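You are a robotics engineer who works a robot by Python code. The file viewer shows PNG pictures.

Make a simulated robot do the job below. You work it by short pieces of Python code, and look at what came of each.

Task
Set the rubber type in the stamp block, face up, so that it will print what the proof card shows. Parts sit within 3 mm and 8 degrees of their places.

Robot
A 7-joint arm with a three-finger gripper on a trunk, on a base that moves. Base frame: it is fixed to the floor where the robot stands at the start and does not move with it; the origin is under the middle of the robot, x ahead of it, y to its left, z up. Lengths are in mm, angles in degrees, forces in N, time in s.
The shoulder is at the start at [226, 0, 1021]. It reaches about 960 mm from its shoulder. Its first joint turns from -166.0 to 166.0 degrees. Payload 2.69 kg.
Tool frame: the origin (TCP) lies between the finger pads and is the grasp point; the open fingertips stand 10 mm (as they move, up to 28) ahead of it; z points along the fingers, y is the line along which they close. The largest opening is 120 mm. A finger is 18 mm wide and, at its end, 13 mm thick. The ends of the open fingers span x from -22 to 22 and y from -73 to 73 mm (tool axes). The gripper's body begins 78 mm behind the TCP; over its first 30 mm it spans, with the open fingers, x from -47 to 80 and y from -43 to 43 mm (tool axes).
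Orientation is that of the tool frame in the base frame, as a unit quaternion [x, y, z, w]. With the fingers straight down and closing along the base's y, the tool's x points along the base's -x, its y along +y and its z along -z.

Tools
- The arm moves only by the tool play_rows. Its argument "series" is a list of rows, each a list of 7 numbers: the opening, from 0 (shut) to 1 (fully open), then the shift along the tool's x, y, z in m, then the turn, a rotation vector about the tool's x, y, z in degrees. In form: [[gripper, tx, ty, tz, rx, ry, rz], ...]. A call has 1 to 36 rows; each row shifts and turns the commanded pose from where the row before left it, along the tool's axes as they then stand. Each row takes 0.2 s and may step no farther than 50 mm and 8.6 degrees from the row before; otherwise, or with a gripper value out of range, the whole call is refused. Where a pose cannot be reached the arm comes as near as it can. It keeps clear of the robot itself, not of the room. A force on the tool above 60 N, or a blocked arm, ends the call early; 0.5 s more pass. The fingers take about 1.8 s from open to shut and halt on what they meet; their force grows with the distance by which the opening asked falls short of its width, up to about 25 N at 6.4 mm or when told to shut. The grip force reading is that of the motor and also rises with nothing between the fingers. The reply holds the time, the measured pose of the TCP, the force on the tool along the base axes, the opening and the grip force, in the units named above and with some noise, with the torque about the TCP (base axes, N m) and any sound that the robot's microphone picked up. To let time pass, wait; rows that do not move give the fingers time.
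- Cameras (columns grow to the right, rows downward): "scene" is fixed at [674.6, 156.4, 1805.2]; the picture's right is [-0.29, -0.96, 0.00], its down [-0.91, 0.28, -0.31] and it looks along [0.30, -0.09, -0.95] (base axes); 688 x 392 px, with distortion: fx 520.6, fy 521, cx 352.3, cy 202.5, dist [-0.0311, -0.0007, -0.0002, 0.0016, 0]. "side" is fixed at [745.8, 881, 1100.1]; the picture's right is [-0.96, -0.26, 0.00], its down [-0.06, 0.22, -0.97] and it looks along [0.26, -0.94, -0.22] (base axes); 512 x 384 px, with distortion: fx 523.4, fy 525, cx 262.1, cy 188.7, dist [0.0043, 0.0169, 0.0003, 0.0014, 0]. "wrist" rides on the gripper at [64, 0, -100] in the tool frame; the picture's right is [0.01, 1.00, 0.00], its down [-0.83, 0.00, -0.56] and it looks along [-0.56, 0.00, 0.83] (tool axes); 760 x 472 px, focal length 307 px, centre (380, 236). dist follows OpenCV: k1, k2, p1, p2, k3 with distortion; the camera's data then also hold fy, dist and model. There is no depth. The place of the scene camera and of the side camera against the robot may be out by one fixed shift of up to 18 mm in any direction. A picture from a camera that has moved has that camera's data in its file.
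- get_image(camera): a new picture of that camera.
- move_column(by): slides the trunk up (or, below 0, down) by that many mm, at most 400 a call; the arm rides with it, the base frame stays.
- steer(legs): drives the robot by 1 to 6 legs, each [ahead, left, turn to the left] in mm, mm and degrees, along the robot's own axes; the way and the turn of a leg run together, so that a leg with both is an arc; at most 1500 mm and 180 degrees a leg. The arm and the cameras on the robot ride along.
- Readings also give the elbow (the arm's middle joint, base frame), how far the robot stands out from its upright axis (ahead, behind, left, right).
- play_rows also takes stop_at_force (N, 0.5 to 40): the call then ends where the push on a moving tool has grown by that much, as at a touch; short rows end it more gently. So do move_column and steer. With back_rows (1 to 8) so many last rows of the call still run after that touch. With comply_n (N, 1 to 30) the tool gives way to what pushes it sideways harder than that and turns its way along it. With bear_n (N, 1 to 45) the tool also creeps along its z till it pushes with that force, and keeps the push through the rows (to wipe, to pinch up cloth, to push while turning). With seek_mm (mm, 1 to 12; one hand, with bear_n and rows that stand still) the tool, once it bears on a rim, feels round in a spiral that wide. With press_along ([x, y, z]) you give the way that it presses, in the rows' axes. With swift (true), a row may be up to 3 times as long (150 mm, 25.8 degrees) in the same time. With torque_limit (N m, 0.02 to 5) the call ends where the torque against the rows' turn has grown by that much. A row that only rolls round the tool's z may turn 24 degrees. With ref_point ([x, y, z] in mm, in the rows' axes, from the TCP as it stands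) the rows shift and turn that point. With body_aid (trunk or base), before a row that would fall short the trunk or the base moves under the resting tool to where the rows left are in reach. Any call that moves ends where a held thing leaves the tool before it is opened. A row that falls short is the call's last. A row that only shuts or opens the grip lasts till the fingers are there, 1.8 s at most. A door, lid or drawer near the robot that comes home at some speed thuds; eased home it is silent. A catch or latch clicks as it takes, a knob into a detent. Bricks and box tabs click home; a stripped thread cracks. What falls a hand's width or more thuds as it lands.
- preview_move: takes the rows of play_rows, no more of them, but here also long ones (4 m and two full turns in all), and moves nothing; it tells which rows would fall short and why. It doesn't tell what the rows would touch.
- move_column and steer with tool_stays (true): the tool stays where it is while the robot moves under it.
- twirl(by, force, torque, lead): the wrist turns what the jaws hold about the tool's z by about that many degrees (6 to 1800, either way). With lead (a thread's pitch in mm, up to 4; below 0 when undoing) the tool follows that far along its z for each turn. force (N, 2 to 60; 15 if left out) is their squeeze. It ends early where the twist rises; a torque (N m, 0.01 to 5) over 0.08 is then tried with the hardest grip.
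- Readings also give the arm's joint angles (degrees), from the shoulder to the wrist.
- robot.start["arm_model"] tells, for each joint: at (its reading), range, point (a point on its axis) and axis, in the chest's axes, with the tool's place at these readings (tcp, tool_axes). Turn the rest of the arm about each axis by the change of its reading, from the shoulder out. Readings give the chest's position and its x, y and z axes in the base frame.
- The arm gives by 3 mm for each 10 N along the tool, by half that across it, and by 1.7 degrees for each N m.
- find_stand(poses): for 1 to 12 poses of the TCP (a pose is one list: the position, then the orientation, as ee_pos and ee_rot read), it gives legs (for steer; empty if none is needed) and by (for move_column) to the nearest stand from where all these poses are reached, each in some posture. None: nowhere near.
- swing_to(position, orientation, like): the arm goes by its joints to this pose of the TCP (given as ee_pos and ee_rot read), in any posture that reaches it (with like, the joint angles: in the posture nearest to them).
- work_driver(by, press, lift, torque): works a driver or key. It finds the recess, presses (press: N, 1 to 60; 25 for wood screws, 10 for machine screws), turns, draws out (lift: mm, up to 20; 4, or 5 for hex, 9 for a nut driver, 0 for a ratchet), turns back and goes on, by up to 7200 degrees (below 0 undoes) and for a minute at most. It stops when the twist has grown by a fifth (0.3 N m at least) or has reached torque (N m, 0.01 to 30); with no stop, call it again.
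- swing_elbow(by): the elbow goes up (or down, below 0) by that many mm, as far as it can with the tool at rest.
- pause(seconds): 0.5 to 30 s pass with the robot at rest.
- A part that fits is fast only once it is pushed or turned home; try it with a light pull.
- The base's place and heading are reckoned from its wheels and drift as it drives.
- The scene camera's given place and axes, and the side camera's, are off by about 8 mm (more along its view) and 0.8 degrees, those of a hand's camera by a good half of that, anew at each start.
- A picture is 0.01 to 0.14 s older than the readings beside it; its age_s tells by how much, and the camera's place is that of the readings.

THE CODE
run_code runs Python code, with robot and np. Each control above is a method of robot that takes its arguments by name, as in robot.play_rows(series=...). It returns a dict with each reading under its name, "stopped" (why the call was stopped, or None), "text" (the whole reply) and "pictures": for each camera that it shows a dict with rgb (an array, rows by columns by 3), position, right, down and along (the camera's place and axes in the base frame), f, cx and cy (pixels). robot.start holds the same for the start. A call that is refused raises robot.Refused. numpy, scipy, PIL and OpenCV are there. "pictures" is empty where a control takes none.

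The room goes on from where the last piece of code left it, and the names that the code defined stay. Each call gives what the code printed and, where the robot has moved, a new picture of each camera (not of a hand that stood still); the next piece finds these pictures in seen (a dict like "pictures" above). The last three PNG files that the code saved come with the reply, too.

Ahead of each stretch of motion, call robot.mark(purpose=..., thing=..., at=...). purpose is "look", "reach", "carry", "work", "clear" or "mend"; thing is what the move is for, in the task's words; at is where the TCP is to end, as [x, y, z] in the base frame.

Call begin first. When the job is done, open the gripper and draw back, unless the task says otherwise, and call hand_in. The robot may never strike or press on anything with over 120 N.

Request:
begin()

```text
The code runs in /workdir/runs/start0.
t: 0.0
ee_pos: [461.2, -210.0, 1013.4]
ee_rot: [0.0, 1.0, 0.001, 0.0]
wrist_force: [-1.1, -0.6, -1.0]
ft_torque: [-0.01, -0.04, -0.02]
grip_width: 120.1
gripper_force: 0.0
joint angles: [102.5, 96.0, -52.7, 126.1, -60.9, 115.2, -147.7]
elbow: [173.1, -353.4, 1077.6]
trunk travel left (down, up): [-598.0, 15.0]
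robot x, y, heading: [0.5, -2.3, -0.0]
stands out: [513.0, 306.0, 306.0, 426.0]
chest position: [124.7, -0.8, 1022.0]
chest axes: [[1.0, 0.0, 0.0], [0.0, 1.0, 0.0], [0.0, 0.0, 1.0]]
at 0 s; pictures: scene, wrist, side
```

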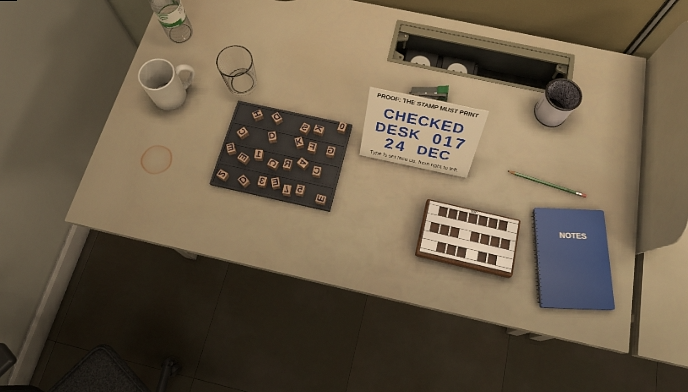

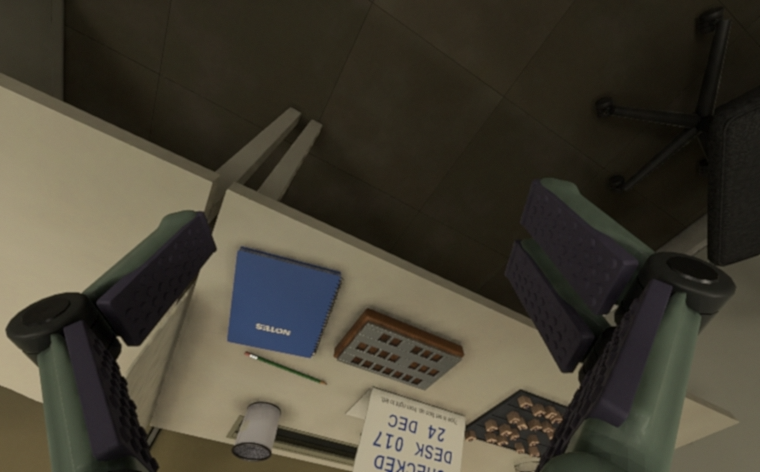

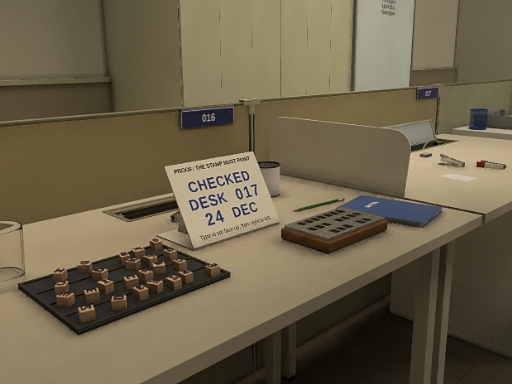

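```python
import cv2, json
from PIL import Image
S=robot.start
print({k:v for k,v in S.items() if k not in('pictures',)})
for c,p in S['pictures'].items():
    print(c,{k:v for k,v in p.items() if k!='rgb'})
def crop(rgb,x0,y0,x1,y1,s,name):
    im=Image.fromarray(rgb[y0:y1,x0:x1]).resize(((x1-x0)*s,(y1-y0)*s),Image.LANCZOS); im.save(name)
sc=S['pictures']['scene']['rgb']
crop(sc,200,90,365,220,7,'a.png')
crop(sc,350,75,540,290,5,'b.png')
crop(S['pictures']['side']['rgb'],0,140,400,345,3,'c.png')
```

```text
{'stopped': None, 'text': 't: 0.0\nee_pos: [461.2, -210.0, 1013.4]\nee_rot: [0.0, 1.0, 0.001, 0.0]\nwrist_force: [-1.1, -0.6, -1.0]\nft_torque: [-0.01, -0.04, -0.02]\ngrip_width: 120.1\ngripper_force: 0.0\njoint angles: [102.5, 96.0, -52.7, 126.1, -60.9, 115.2, -147.7]\nelbow: [173.1, -353.4, 1077.6]\ntrunk travel left (down, up): [-598.0, 15.0]\nrobot x, y, heading: [0.5, -2.3, -0.0]\nstands out: [513.0, 306.0, 306.0, 426.0]\nchest position: [124.7, -0.8, 1022.0]\nchest axes: [[1.0, 0.0, 0.0], [0.0, 1.0, 0.0], [0.0, 0.0, 1.0]]', 't': 0.0, 'ee_pos': [461.2, -210.0, 1013.4], 'ee_rot': [0.0, 1.0, 0.001, 0.0], 'wrist_force': [-1.1, -0.6, -1.0], 'ft_torque': [-0.01, -0.04, -0.02], 'grip_width': 120.1, 'gripper_force': 0.0, 'joint angles': [102.5, 96.0, -52.7, 126.1, -60.9, 115.2, -147.7], 'elbow': [173.1, -353.4, 1077.6], 'trunk travel left (down, up)': [-598.0, 15.0], 'robot x, y, heading': [0.5, -2.3, -0.0], 'stands out': [513.0, 306.0, 306.0, 426.0], 'chest position': [124.7, -0.8, 1022.0], 'chest axes': [[1.0, 0.0, 0.0], [0.0, 1.0, 0.0], [0.0, 0.0, 1.0]], 'arm_model': {'at': [102.49, 95.98, -52.67, 126.15, -60.92, 115.16, -147.72], 'range': [[-164.0, 164.0], [-66.0, 124.0], [-147.0, 147.0], [2.0, 147.0], [-164.0, 164.0], [-115.0, 115.0], [-172.0, 172.0]], 'point': [[100.0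, 0.0, 100.0], [100.0, 0.0, 0.0], [76.8, -104.9, 11.2], [50.4, -353.5, 58.8], [148.8, -327.7, 123.3], [336.1, -209.3, 227.5], [336.1, -209.3, 157.5]], 'axis': [[0.0, 0.0, -1.0], [-0.9763, 0.2163, 0.0], [-0.2151, -0.971, 0.1041], [-0.5741, 0.212, 0.7908], [0.7648, 0.4837, 0.4256], [-0.5344, 0.8452, -0.0001], [0.0004, 0.0002, -1.0]], 'slides': [False, False, False, False, False, False, False], 'tcp': [336.2, -209.3, -7.9], 'tool_axes': [[-1.0, -0.0004, -0.0004], [-0.0004, 1.0, 0.0002], [0.0004, 0.0002, -1.0]]}}
scene {'position': array([ 674.6,  156.4, 1805.2]), 'right': array([-0.2931, -0.9561,  0.    ]), 'down': array([-0.9082,  0.2784, -0.3124]), 'along': array([ 0.2986, -0.0916, -0.95  ]), 'f': 520.6, 'cx': 352.3, 'cy': 202.5, 'fy': 521.0, 'dist': array([-0.0311, -0.0007, -0.0002,  0.0016,  0.    ]), 'model': 'radial', 'age_s': 0.088}
wrist {'position': array([ 397.8, -209.6, 1113.5]), 'right': array([-0.0051,  1.    ,  0.0014]), 'down': array([0.8308, 0.0035, 0.5566]), 'along': array([ 0.5566,  0.0039, -0.8308]), 'f': 307.4, 'cx': 380.0, 'cy': 236.0, 'age_s': 0.035}
side {'position': array([ 745.8,  881. , 1100.1]), 'right': array([-0.9643, -0.2649,  0.    ]), 'down': array([-0.0591,  0.2153, -0.9748]), 'along': array([ 0.2582, -0.94  , -0.2232]), 'f': 523.4, 'cx': 262.1, 'cy': 188.7, 'fy': 525.0, 'dist': array([0.0043, 0.0169, 0.0003, 0.0014, 0.    ]), 'model': 'radial', 'age_s': 0.072}
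at 0 s; pictures: a.png, b.png, c.png
```

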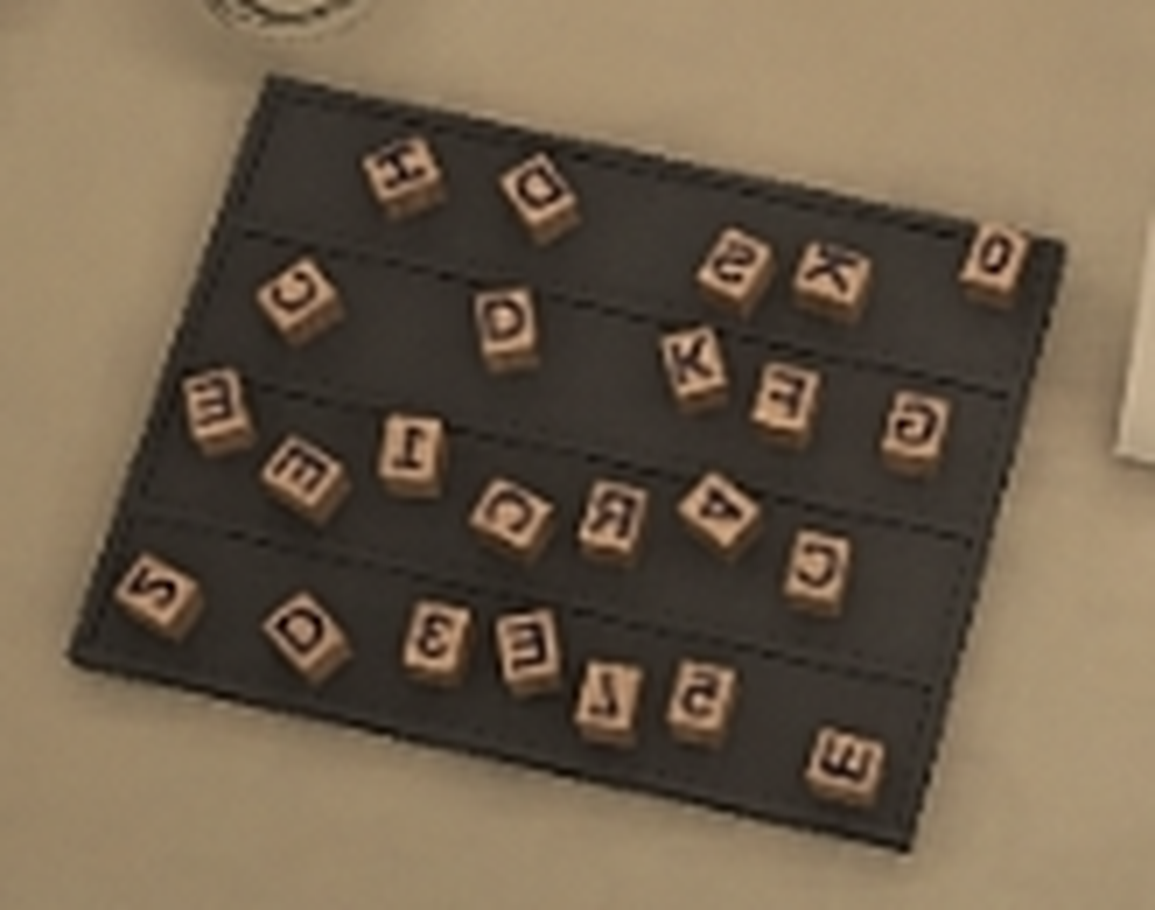

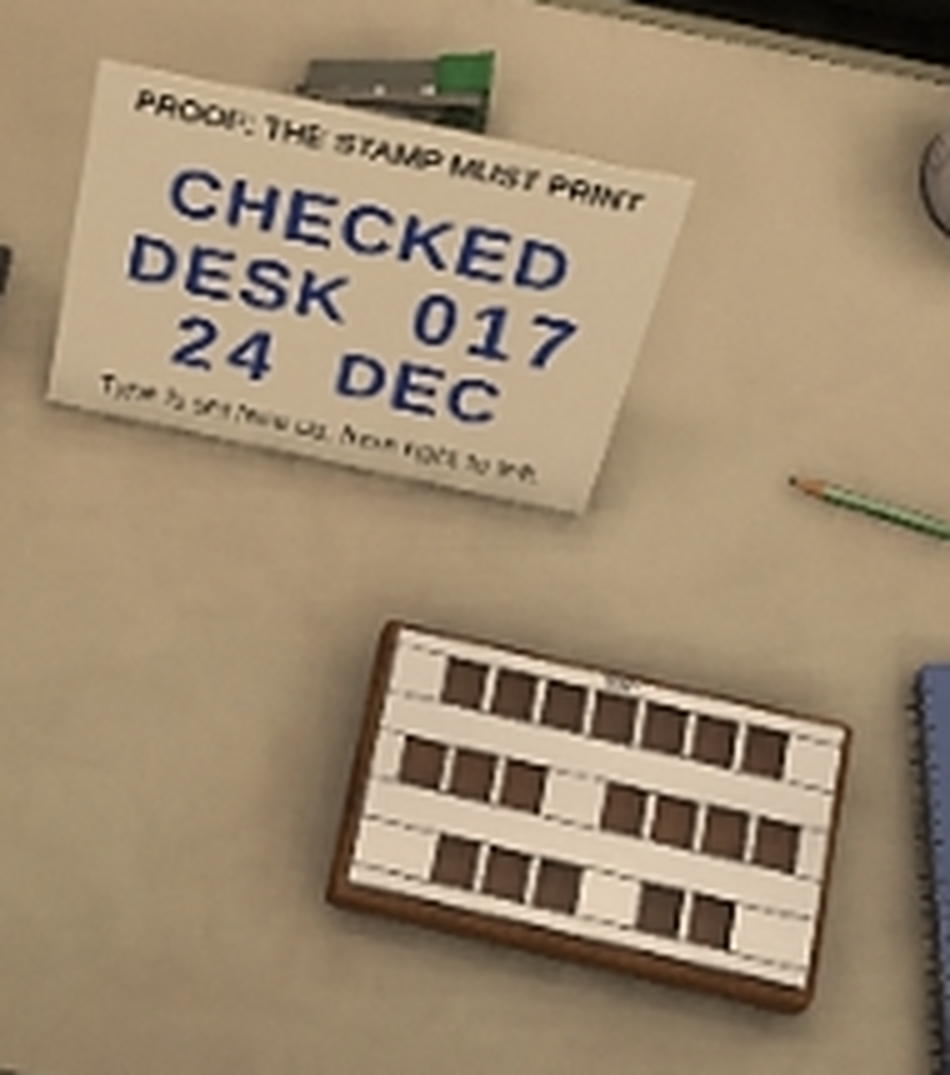

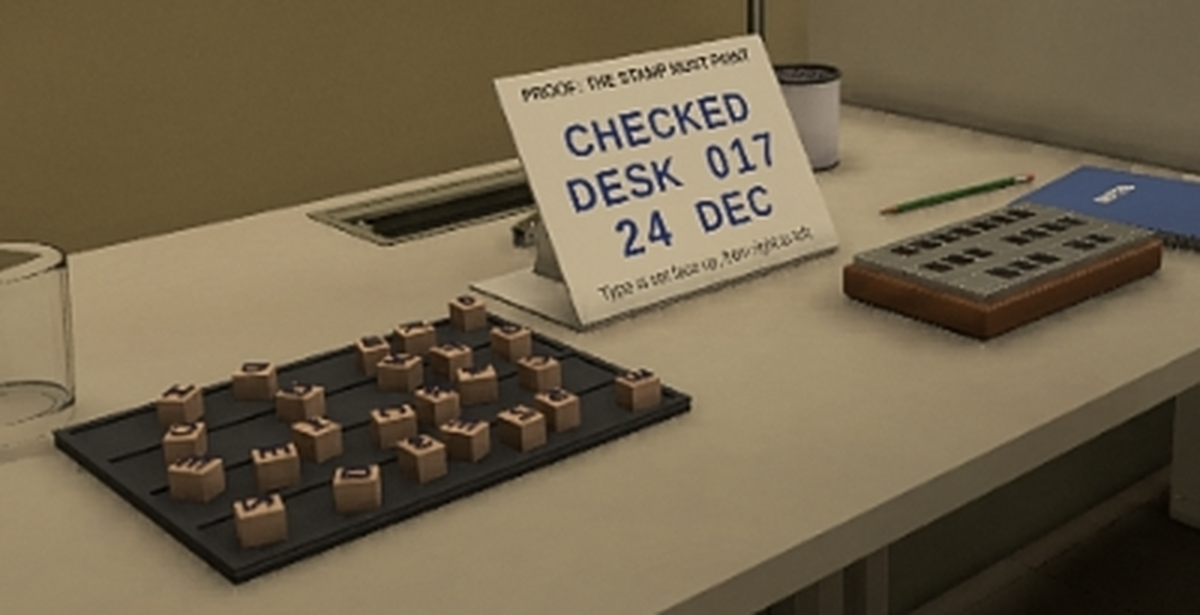

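```python
from scipy.spatial.transform import Rotation as Rot
def avg(cam,n=10):
    ps=[robot.get_image(camera=cam)['pictures'][cam] for i in range(n)]
    p=dict(ps[-1]); p['rgbf']=np.mean([q['rgb'].astype(float) for q in ps],0); p['rgb']=np.clip(p['rgbf']+.5,0,255).astype(np.uint8); return p
SC0=avg('scene',12); SD0=avg('side',12); W0=avg('wrist',4)
def Kd(p):
    K=np.array([[p['f'],0,p['cx']],[0,p.get('fy',p['f']),p['cy']],[0,0,1.]]); return K,np.array(p.get('dist',np.zeros(5)),float)
def Rc(p): return np.array([p['right'],p['down'],p['along']],float)
def ray(p,uv):
    K,d=Kd(p); u=cv2.undistortPoints(np.array(uv,float).reshape(-1,1,2),K,d).reshape(-1,2)
    r=np.c_[u,np.ones(len(u))]@Rc(p); return r/np.linalg.norm(r,axis=1,keepdims=True)
def onz(p,uv,z):
    r=ray(p,uv); o=np.array(p['position']); return o+r*((z-o[2])/r[:,2:3])
def proj(p,X):
    K,d=Kd(p); Xc=(np.array(X,float).reshape(-1,3)-p['position'])@Rc(p).T
    return cv2.projectPoints(Xc,np.zeros(3),np.zeros(3),K,d)[0].reshape(-1,2)
def tri(obs):
    A=np.zeros((3,3));b=np.zeros(3)
    for p,uv in obs:
        r=ray(p,uv)[0];M=np.eye(3)-np.outer(r,r);A+=M;b+=M@p['position']
    X=np.linalg.solve(A,b); return X,[np.round(proj(p,X)[0]-uv,1) for p,uv in obs]
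a=lambda x,y:(200+x/7-.5,90+y/7-.5); b=lambda x,y:(350+x/5-.5,75+y/5-.5); c=lambda x,y:(x/3-.5,140+y/3-.5)
for n,u,v in [('tray FL',a(68,657),c(237,572)),('tray FR',a(910,850),c(690,398)),('tray BL',a(270,73),c(55,433)),
  ('card TL',b(100,60),c(494,78)),('card TR',b(696,181),c(760,35)),('card BL',b(47,399),c(583,326)),('card BR',b(581,514),c(836,249)),
  ('plate FL',b(349,881),c(980,296)),('plate FR',b(803,988),c(1160,230)),('plate BL',b(400,628),c(853,256)),
  ('2',a(155,587),c(260,503)),('E',a(847,757),c(637,376)),('0',a(995,253),c(466,302)),('H',a(402,167),c(180,393))]:
    print(n,*[np.round(x,1) for x in tri([(SC0,u),(SD0,v)])])
crop(SC0['rgb'],200,90,365,220,8,'a.png')
crop(SC0['rgb'],405,190,530,285,9,'b.png')
crop(W0['rgb'],320,290,600,472,4,'c.png')
```

```text
tray FL [1138.5  338.4  764.9] [[-1.7 -2.2]
 [ 4.5  1.5]]
tray FR [1005.1  109.1  770.2] [[-1.9 -3.6]
 [ 5.1  1.5]]
tray BL [1317.2  234.7  765.9] [[-2.2 -2.5]
 [ 4.6  1.7]]
card TL [1182.   -28.5  914.8] [[-2.8 -4.1]
 [ 4.8  1.9]]
card TR [1063.3 -231.   918.1] [[-2.3 -4.3]
 [ 4.1  1.2]]
card BL [1109.4   12.5  769.3] [[-1.9 -3.2]
 [ 4.2  1.4]]
card BR [ 993.4 -189.7  770.6] [[-2.1 -4.2]
 [ 4.5  1.1]]
plate FL [866.5 -38.1 794.8] [[-1.8 -4.3]
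 [ 5.   1. ]]
plate FR [ 769.2 -192.1  802.9] [[-1.  -2.8]
 [ 2.8  0.4]]
plate BL [959.5 -92.2 796.7] [[-1.9 -3.9]
 [ 4.4  1.1]]
2 [1146.5  305.9  781. ] [[-2.  -2.5]
 [ 4.8  1.7]]
E [1033.   119.5  784.2] [[-1.8 -3.2]
 [ 4.5  1.4]]
0 [1179.3   31.   784.4] [[-2.2 -3.3]
 [ 4.5  1.6]]
H [1263.6  201.2  780.8] [[-2.3 -2.7]
 [ 4.7  1.8]]
at 0 s; pictures: a.png, b.png, c.png
```

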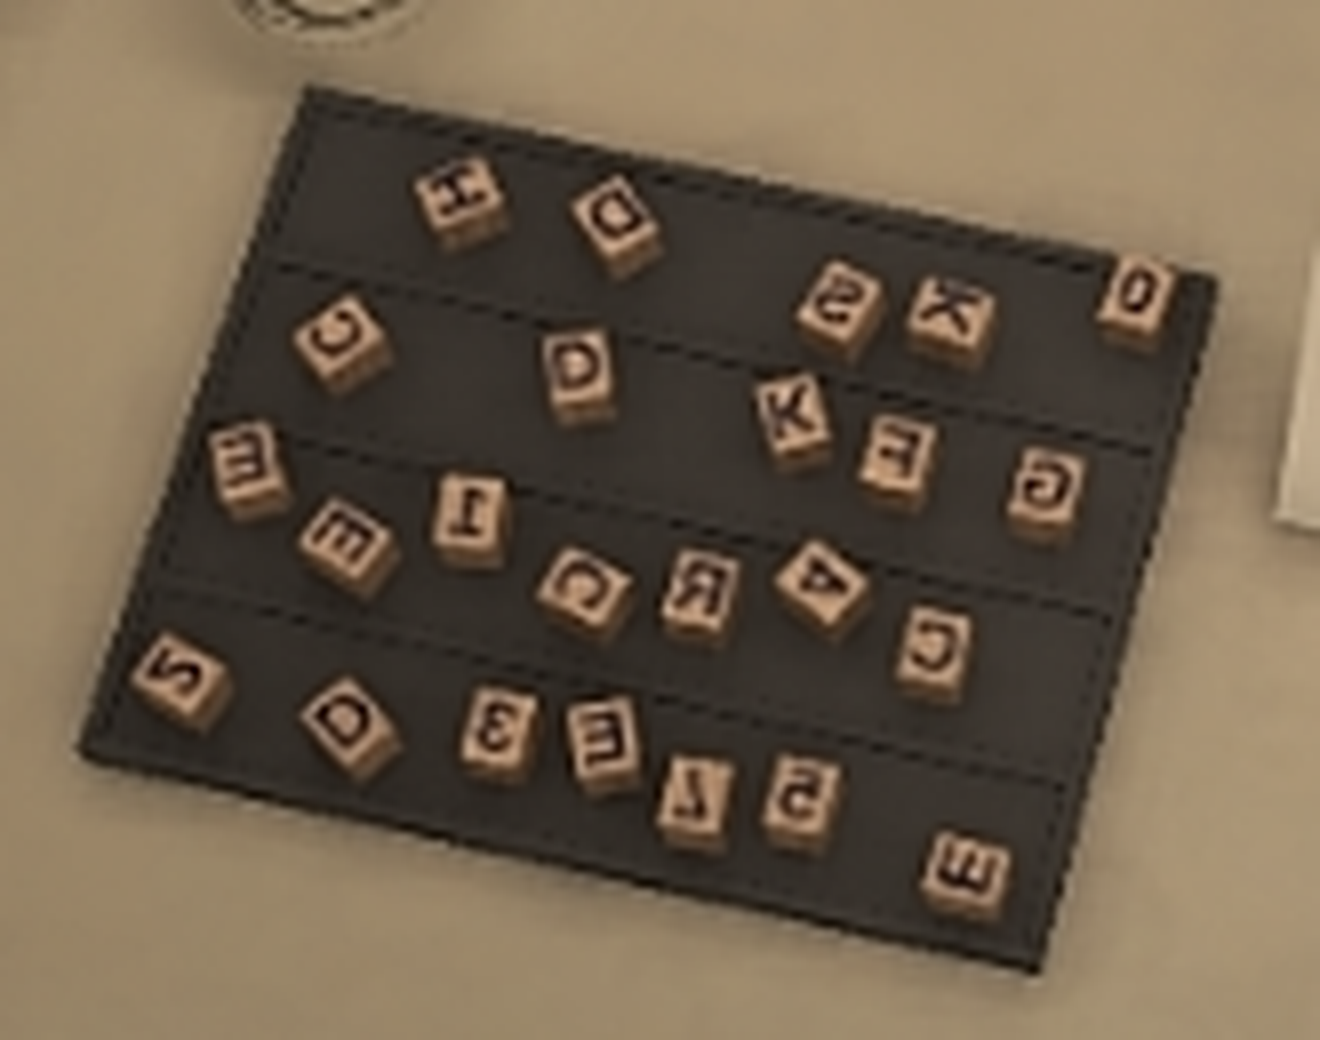

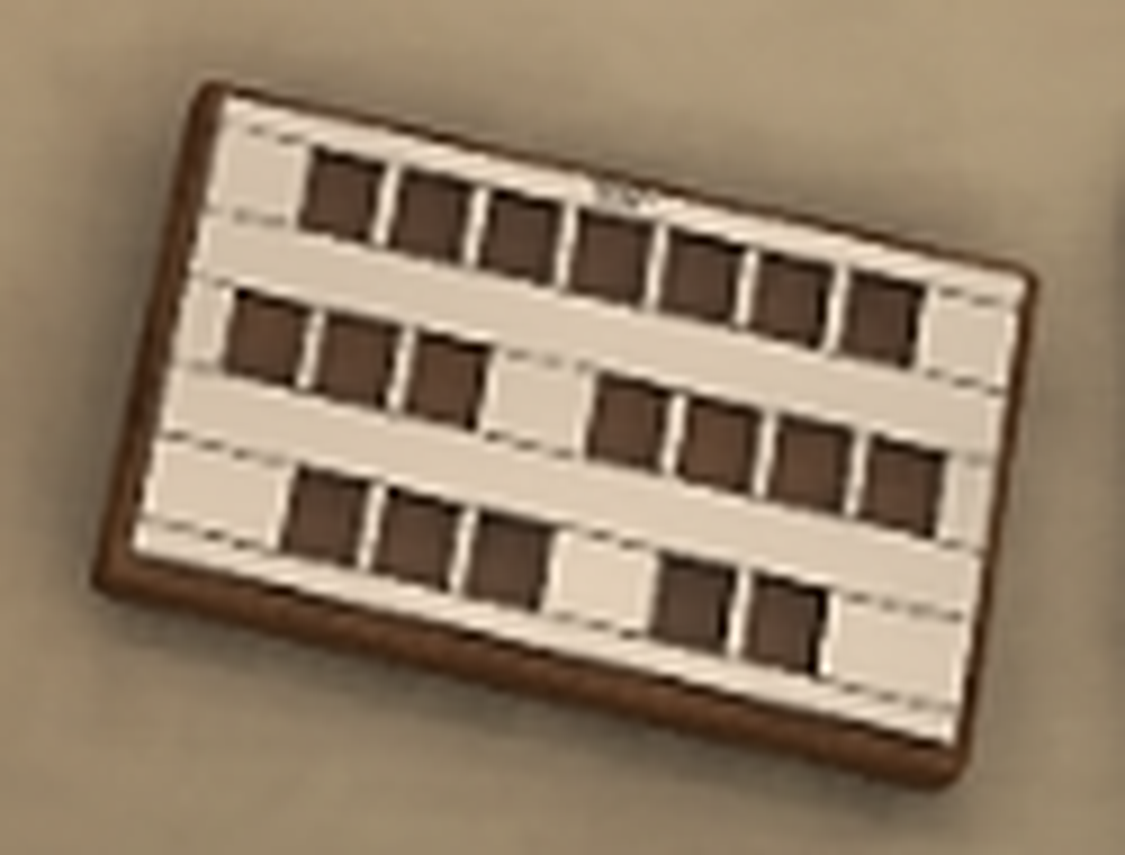

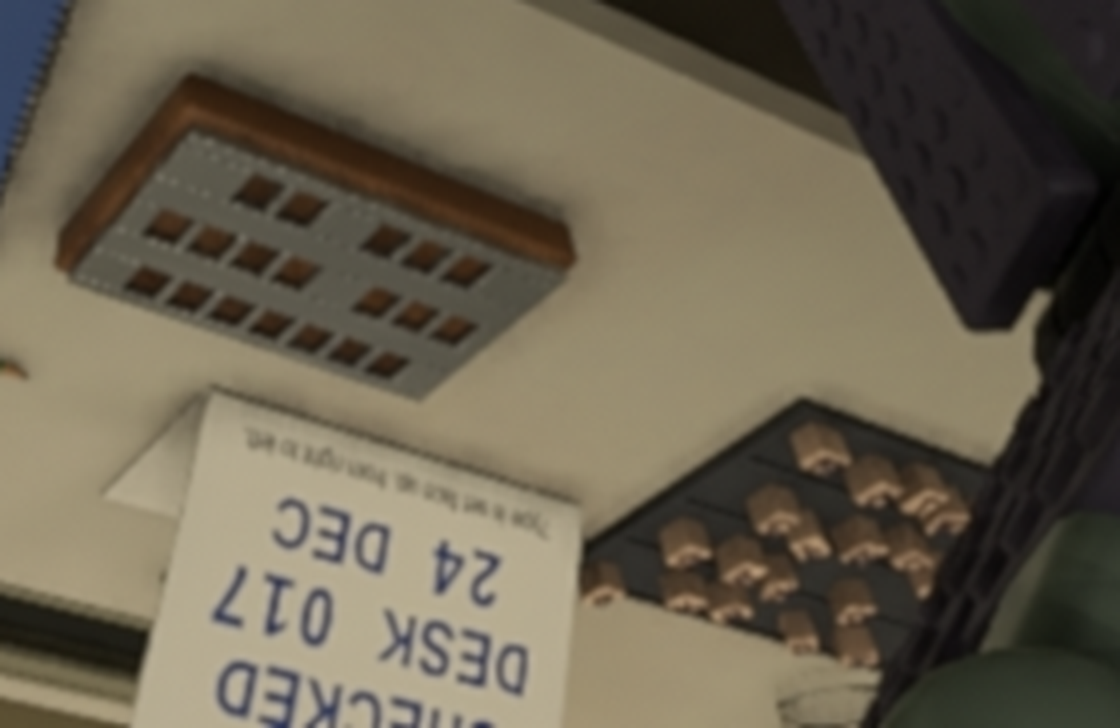

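```python
np.set_printoptions(suppress=True,precision=2,linewidth=160)
print('desk edge scene',onz(SC0,[(66,221),(631,353)],760))
print('desk edge wrist',onz(W0,[(229,189),(505,306),(737,422)],760))
print('chair wheels wrist',onz(W0,[(603,108),(617,183),(712,20)],30))
print('chair seat wrist',onz(W0,[(712,105),(710,258),(759,88)],480))
print('chair scene',onz(SC0,[(168,368)],30),onz(SC0,[(102,346),(150,390),(55,390)],480))
print('desk feet scene',onz(SC0,[(195,258),(510,333),(535,339)],0))
print('desk feet wrist',onz(W0,[(295,110),(316,123)],0))
print('wall',onz(SC0,[(88,230),(25,391)],0))
w=lambda x,y:(320+x/4-.5,290+y/4-.5)
b9=lambda x,y:(405+x/9-.5,190+y/9-.5)
for n,obs in [('plate FL',[(SC0,b9(132,550)),(W0,w(558,267))]),('plate FR',[(SC0,b9(952,743)),(W0,w(190,131))]),('plate BL',[(SC0,b9(225,96)),(W0,w(420,401))]),('plate BR',[(SC0,b9(1027,278)),(W0,w(69,279))]),
 ('card BL',[(SC0,b(47,399)),(W0,w(581,507))]),('card BR',[(SC0,b(581,514)),(W0,w(211,393))]),('tray FR',[(SC0,a(910,850)),(W0,w(803,398))]),
 ('glass top',[(SC0,(234,59)),(SD0,(-3,228))]),('glass bot',[(SC0,(240,80)),(SD0,(0,276))])]:
    print(n,*[np.round(x,1) for x in tri(obs)])
print(onz(SC0,[(240,80)],762),onz(SC0,[(234,59),(216,59),(252,59)],865))
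Image.fromarray(np.clip(SC0['rgbf']**.7*255**.3*1.1,0,255).astype(np.uint8)).resize((1376,784),Image.LANCZOS).save('a.png')
Image.fromarray(np.clip(W0['rgbf']**.6*255**.4*1.1,0,255).astype(np.uint8)).resize((1520,944),Image.LANCZOS).save('b.png')
```

```text
desk edge scene [[1141.22  646.62  760.  ]
 [ 549.24 -372.5   760.  ]]
desk edge wrist [[ 564.44 -397.75  760.  ]
 [ 771.52   -2.91  760.  ]
 [1154.05  628.49  760.  ]]
chair wheels wrist [[609.04 533.33  30.  ]
 [877.03 696.68  30.  ]
 [368.78 750.56  30.  ]]
chair seat wrist [[514.84 433.37 480.  ]
 [887.76 655.17 480.  ]
 [484.6  503.64 480.  ]]
chair scene [[864.53 730.03  30.  ]] [[915.08 733.37 480.  ]
 [778.63 636.74 480.  ]
 [844.59 861.63 480.  ]]
desk feet scene [[1207.68  575.78    0.  ]
 [ 641.44 -391.39    0.  ]
 [ 597.88 -464.78    0.  ]]
desk feet wrist [[ 626.39 -497.66    0.  ]
 [ 669.01 -430.63    0.  ]]
wall [[1422.62  929.45    0.  ]
 [ 931.45 1215.57    0.  ]]
plate FL [867.3 -55.  778.7] [[ 5.2 -5.1]
 [ 7.4 -4. ]]
plate FR [ 769.  -213.3  788. ] [[ 6.6 -4.3]
 [ 9.1 -4.3]]
plate BL [ 958.3 -109.2  787.9] [[ 5.5 -4.3]
 [ 6.7 -3.6]]
plate BR [ 860.5 -267.7  791.1] [[ 6.1 -3.2]
 [ 7.6 -3.4]]
card BL [1110.4   -3.2  762.4] [[ 4.8 -4.3]
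 [ 5.5 -3. ]]
card BR [ 988.8 -207.7  766.4] [[ 6.2 -3.9]
 [ 7.  -3.5]]
tray FR [1007.4   95.7  758.6] [[ 4.1 -4.7]
 [ 5.7 -3. ]]
glass top [1364.9  214.7  848.2] [[-2.  -2.1]
 [ 3.8  1.6]]
glass bot [1364.8  218.9  767.7] [[-2.2 -2.4]
 [ 4.4  1.7]]
[[1360.86  215.79  762.  ]] [[1346.21  210.67  865.  ]
 [1357.58  246.98  865.  ]
 [1334.89  174.41  865.  ]]
at 0 s; pictures: a.png, b.png
```

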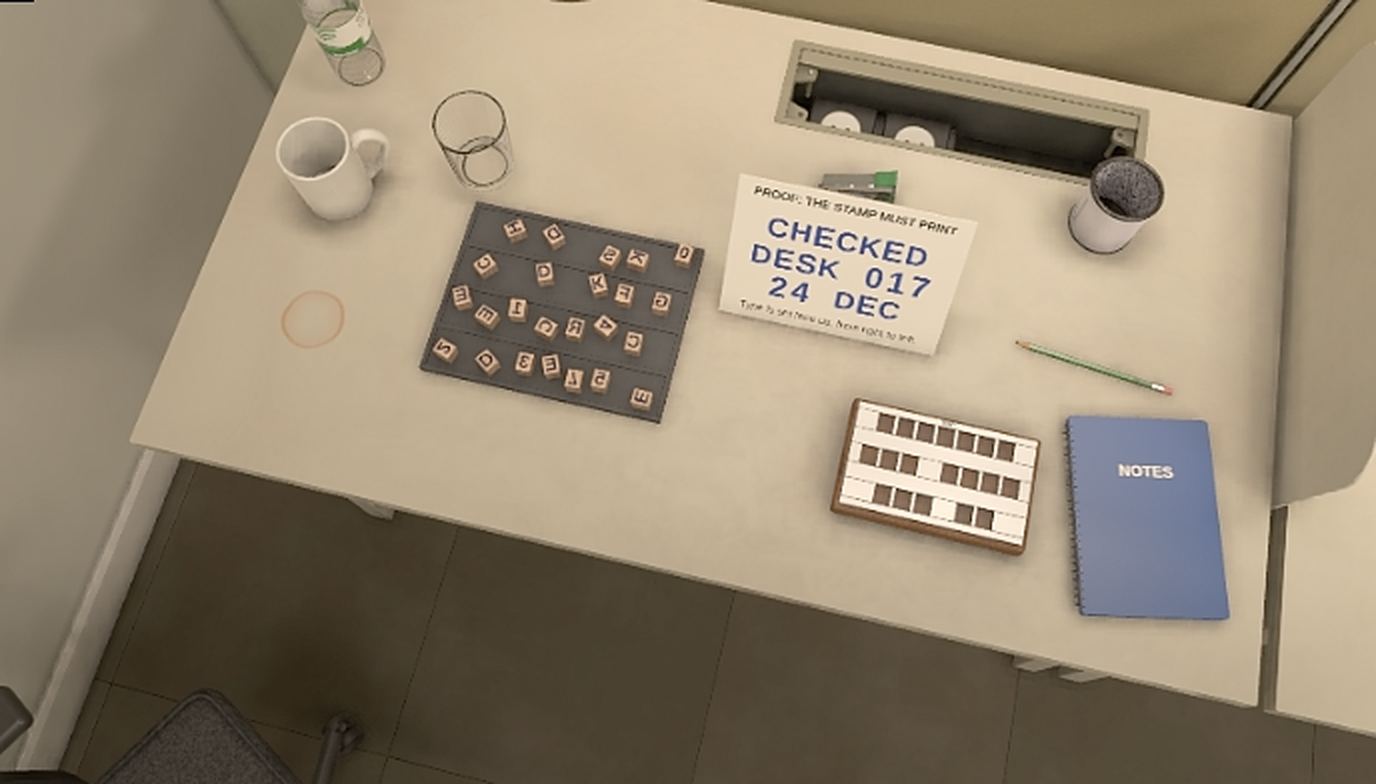

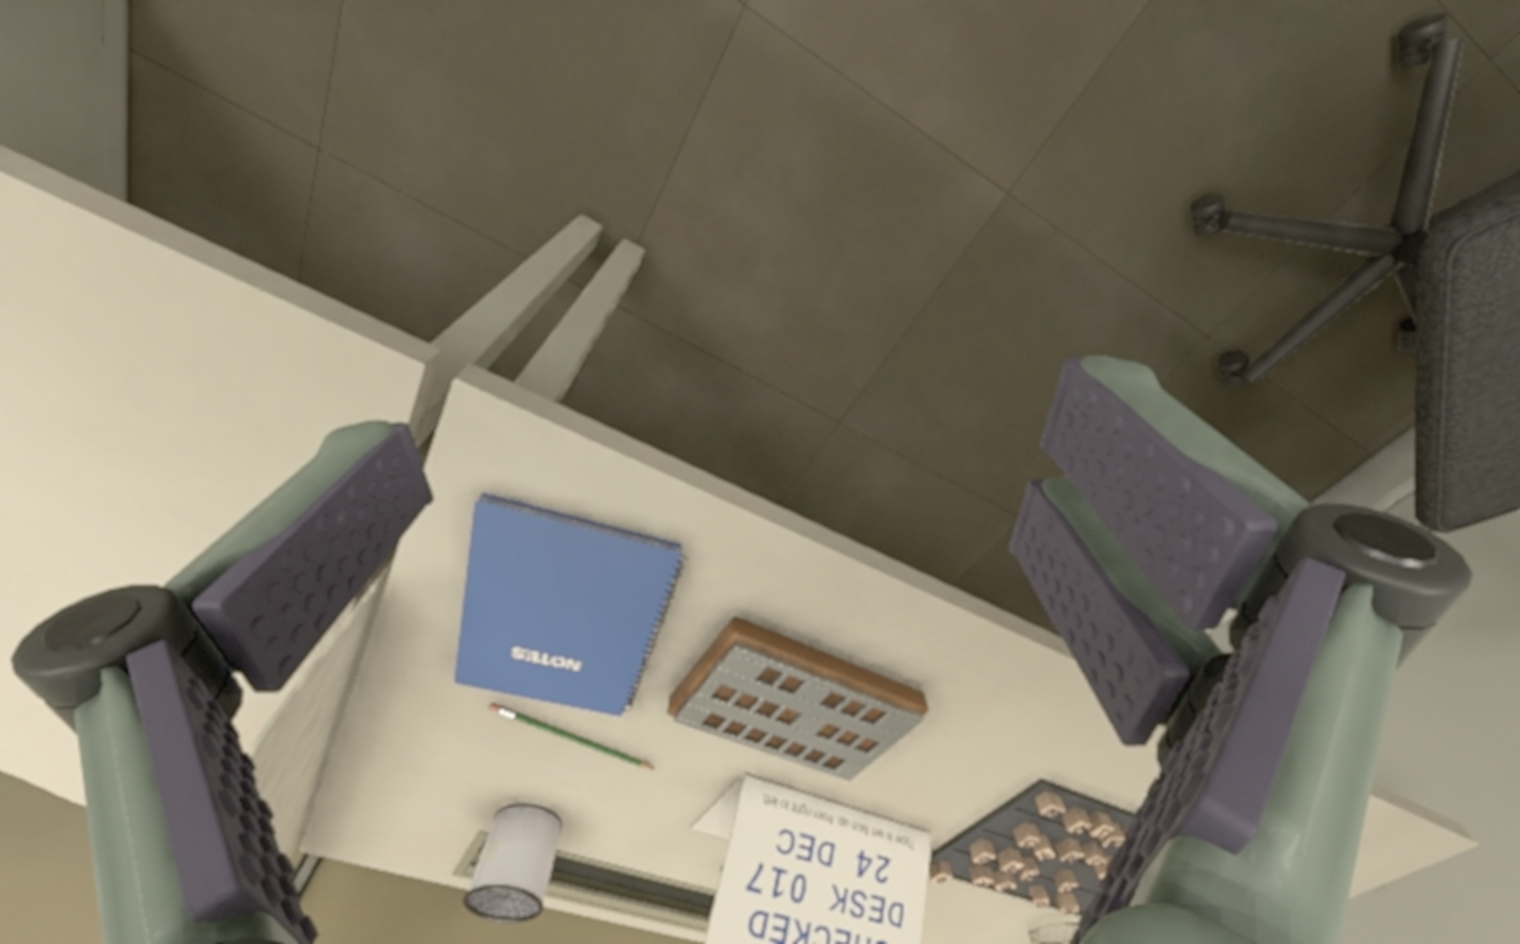

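```python
AM=S['arm_model']; q0=np.array(AM['at']); PT=np.array(AM['point']); AX=np.array(AM['axis']); AX/=np.linalg.norm(AX,axis=1,keepdims=True); RG=np.array(AM['range'])
def fk(q):
    R=np.eye(3);t=np.zeros(3);pts=[]
    for i in range(7):
        pts.append(R@PT[i]+t)
        Ri=Rot.from_rotvec(AX[i]*np.radians(q[i]-q0[i])).as_matrix()
        t=R@(PT[i]-Ri@PT[i])+t; R=R@Ri
    return R@np.array(AM['tcp'])+t, R@np.array(AM['tool_axes']).T, np.array(pts)
print(fk(np.zeros(7)))
def Rdown(yaw):  # yaw: direction of tool +y in base, deg
    y=np.array([np.cos(np.radians(yaw)),np.sin(np.radians(yaw)),0]); z=np.array([0,0,-1.]); return np.c_[np.cross(y,z),y,z]
def quat(R): return list(Rot.from_matrix(R).as_quat())
poses=[[1265,190,800]+quat(Rdown(60)),[1147,295,800]+quat(Rdown(90)),[1180,20,800]+quat(Rdown(150)),[850,-90,820]+quat(Rdown(150)),[870,-230,820]+quat(Rdown(-30)),[800,-180,820]+quat(Rdown(150))]
print(robot.find_stand(poses=[[float(v) for v in p] for p in poses]))
from scipy.optimize import least_squares
def ik(p,R,qi,w=0.02):
    def f(q):
        P,Q,pts=fk(q); return np.r_[P-p,Rot.from_matrix(Q@R.T).as_rotvec()*300,w*(q[:6]-qi[:6])]
    r=least_squares(f,np.clip(qi,RG[:,0]+1,RG[:,1]-1),bounds=(RG[:,0],RG[:,1])); return r.x,np.linalg.norm(r.fun[:6])
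for bx,by,h in [(424,64,17),(450,70,18)]:
    Rb=Rot.from_euler('z',h,degrees=True).as_matrix(); ch=np.array([bx,by,0])+Rb@[124.7,0,1022]
    print(bx,by,h)
    for p in poses:
        q,e=ik(Rb.T@(np.array(p[:3])-ch),Rb.T@Rot.from_quat(p[3:]).as_matrix(),np.array([60,60,-40,90,-50,80,-100.]))
        print(p[:3],q.round(0),round(e,1),(Rb@fk(q)[2][3]+ch).round(0))
```

```text
(array([ 100.02,   -0.05, -955.5 ]), array([[-1., -0., -0.],
       [-0.,  1., -0.],
       [ 0., -0., -1.]]), array([[ 100.  ,    0.  ,  100.  ],
       [ 100.  ,    0.  ,    0.  ],
       [  99.95,    0.04, -108.02],
       [ 135.21,   -0.06, -360.05],
       [  99.98,   -0.05, -475.23],
       [  99.97,   -0.01, -720.1 ],
       [  99.99,   -0.02, -790.1 ]]))
{'stopped': None, 'text': 'legs: [[450.0, 150.0, 0.0]]\nby: 0.0', 'legs': [[450.0, 150.0, 0.0]], 'by': 0.0, 'pictures': {}}
424 64 17
[1265, 190, 800] [  46.   86.  -82.   70.  -97.   96. -110.] 0.0 [ 969.  -16. 1000.]
[1147, 295, 800] [  46.   84.  -82.   96.  -96.   98. -114.] 0.0 [968. -16. 986.]
[1180, 20, 800] [  73.  113. -109.  112.  -90.   64. -172.] 114.9 [ 856. -129. 1152.]
[850, -90, 820] [ 110.   81.  -77.  147.  -84.  115. -172.] 128.3 [ 657. -228.  972.]
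[870, -230, 820] [131.  76. -76. 118. -96. 108. -58.] 0.0 [ 526. -206.  946.]
[800, -180, 820] [ 117.   85.  -80.  147.  -86.  115. -172.] 198.0 [ 610. -230.  998.]
450 70 18
[1265, 190, 800] [  52.   85.  -82.   78.  -97.   97. -106.] 0.0 [982. -31. 995.]
[1147, 295, 800] [  51.   83.  -82.  102.  -95.   99. -111.] 0.0 [984. -24. 982.]
[1180, 20, 800] [  77.  115. -109.  116.  -90.   63. -172.] 111.1 [ 866. -127. 1161.]
[850, -90, 820] [ 113.   82.  -77.  147.  -82.  115. -172.] 139.2 [ 670. -220.  978.]
[870, -230, 820] [136.  76. -76. 119. -96. 109. -61.] 0.0 [ 530. -187.  941.]
[800, -180, 820] [ 120.   86.  -81.  147.  -85.  115. -172.] 210.2 [ 624. -220. 1004.]
at 0 s; pictures: scene, wrist, side
```

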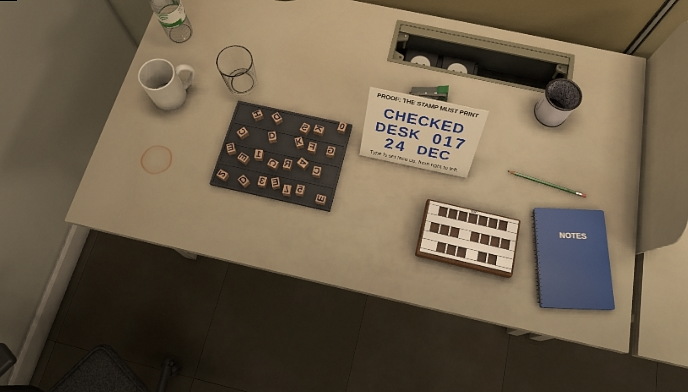

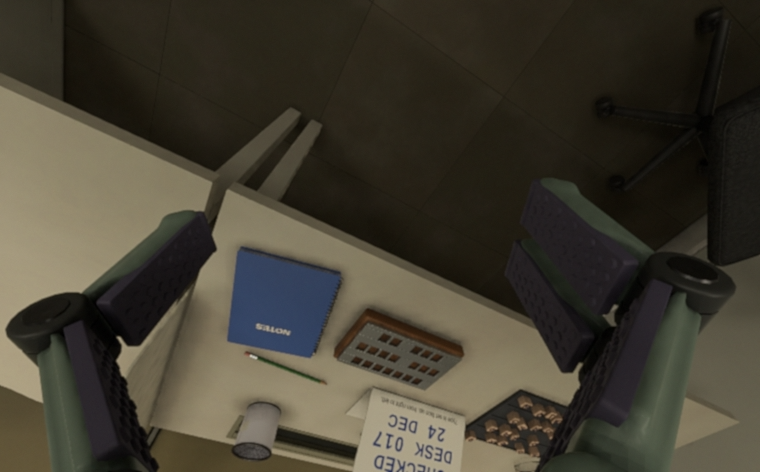

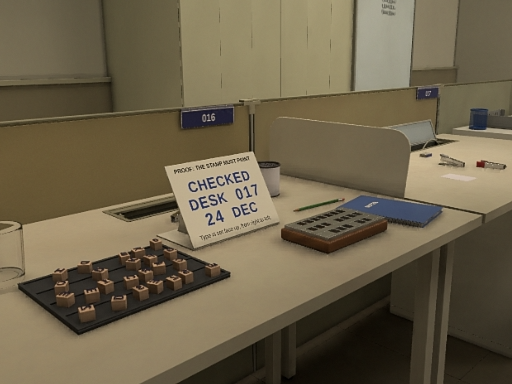

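```python
robot.mark(purpose="reach",thing="rubber type on the tray",at=[917,-20,1013])
r=robot.steer(legs=[[425,20,14]])
print(r['text'])
```

```text
t: 2.5
ee_pos: [932.1, -15.8, 1011.9]
ee_rot: [-0.124, 0.992, 0.0, -0.002]
wrist_force: [0.5, -0.3, -0.7]
ft_torque: [-0.01, 0.05, -0.01]
grip_width: 120.1
gripper_force: 0.0
joint angles: [102.4, 96.0, -52.7, 126.1, -60.9, 115.2, -147.7]
elbow: [689.5, -224.7, 1080.0]
trunk travel left (down, up): [-598.0, 15.0]
robot x, y, heading: [427.8, 72.4, 14.1]
stands out: [515.0, 306.0, 306.0, 425.0]
chest position: [554.7, 105.3, 1020.0]
chest axes: [[0.9694, 0.2456, -0.0014], [-0.2456, 0.9694, -0.0002], [0.0013, 0.0005, 1.0]]
at 2 s; pictures: scene, wrist, side
```

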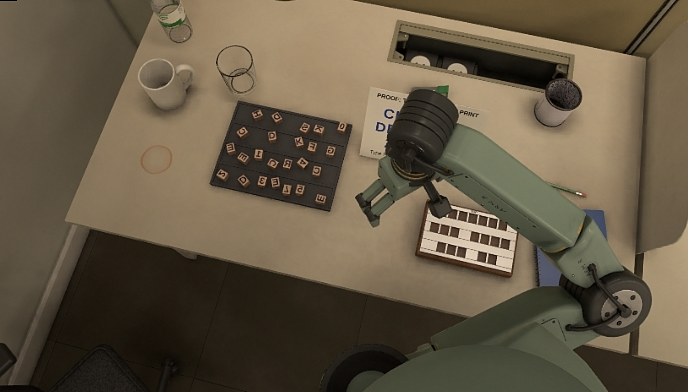

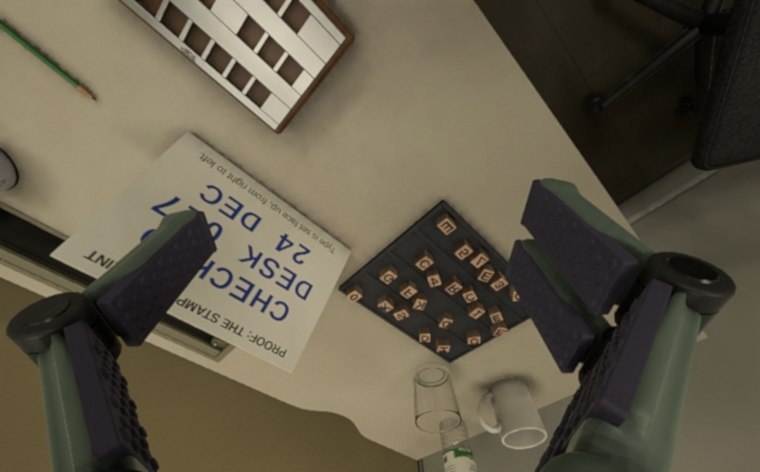

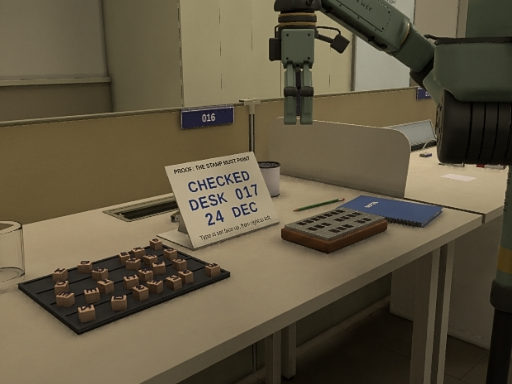

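```python
LOG=[]
def avgw(n=4,tag=''):
    rs=[robot.get_image(camera='wrist') for i in range(n)]
    ps=[r['pictures']['wrist'] for r in rs]
    p=dict(ps[-1]); p['rgbf']=np.mean([q['rgb'].astype(np.float32) for q in ps],0); p['rgb']=np.clip(p['rgbf']+.5,0,255).astype(np.uint8)
    for k in('position','right','down','along'): p[k]=np.mean([q[k] for q in ps],0)
    p['all']=[{k:v for k,v in r.items() if k!='pictures'} for r in rs]; p['cams']=[{k:q[k] for k in('position','right','down','along')} for q in ps]; p['tag']=tag
    return p
W1=avgw(6); SC1=avg('scene',6); SD1=avg('side',6)
print(W1['all'][0]); print(W1['cams'])
crop(W1['rgb'],325,185,545,375,6,'a.png')
crop(SD1['rgb'],250,0,380,140,7,'b.png')
crop(W1['rgb'],100,0,380,150,5,'c.png')
```

```text
{'stopped': None, 'text': 'taken', 'taken': ''}
[{'position': array([ 868.5,  -30.8, 1112.9]), 'right': array([-0.25,  0.97, -0.  ]), 'down': array([0.81, 0.21, 0.55]), 'along': array([ 0.54,  0.14, -0.83])}, {'position': array([ 868.5,  -30.8, 1112.9]), 'right': array([-0.25,  0.97, -0.  ]), 'down': array([0.81, 0.21, 0.55]), 'along': array([ 0.54,  0.14, -0.83])}, {'position': array([ 868.5,  -30.8, 1112.9]), 'right': array([-0.25,  0.97, -0.  ]), 'down': array([0.81, 0.21, 0.55]), 'along': array([ 0.54,  0.14, -0.83])}, {'position': array([ 868.5,  -30.8, 1112.9]), 'right': array([-0.25,  0.97, -0.  ]), 'down': array([0.81, 0.21, 0.55]), 'along': array([ 0.54,  0.14, -0.83])}, {'position': array([ 868.5,  -30.8, 1112.9]), 'right': array([-0.25,  0.97, -0.  ]), 'down': array([0.81, 0.21, 0.55]), 'along': array([ 0.54,  0.14, -0.83])}, {'position': array([ 868.5,  -30.8, 1112.9]), 'right': array([-0.25,  0.97, -0.  ]), 'down': array([0.81, 0.21, 0.55]), 'along': array([ 0.54,  0.14, -0.83])}]
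at 2 s; pictures: a.png, b.png, c.png
```

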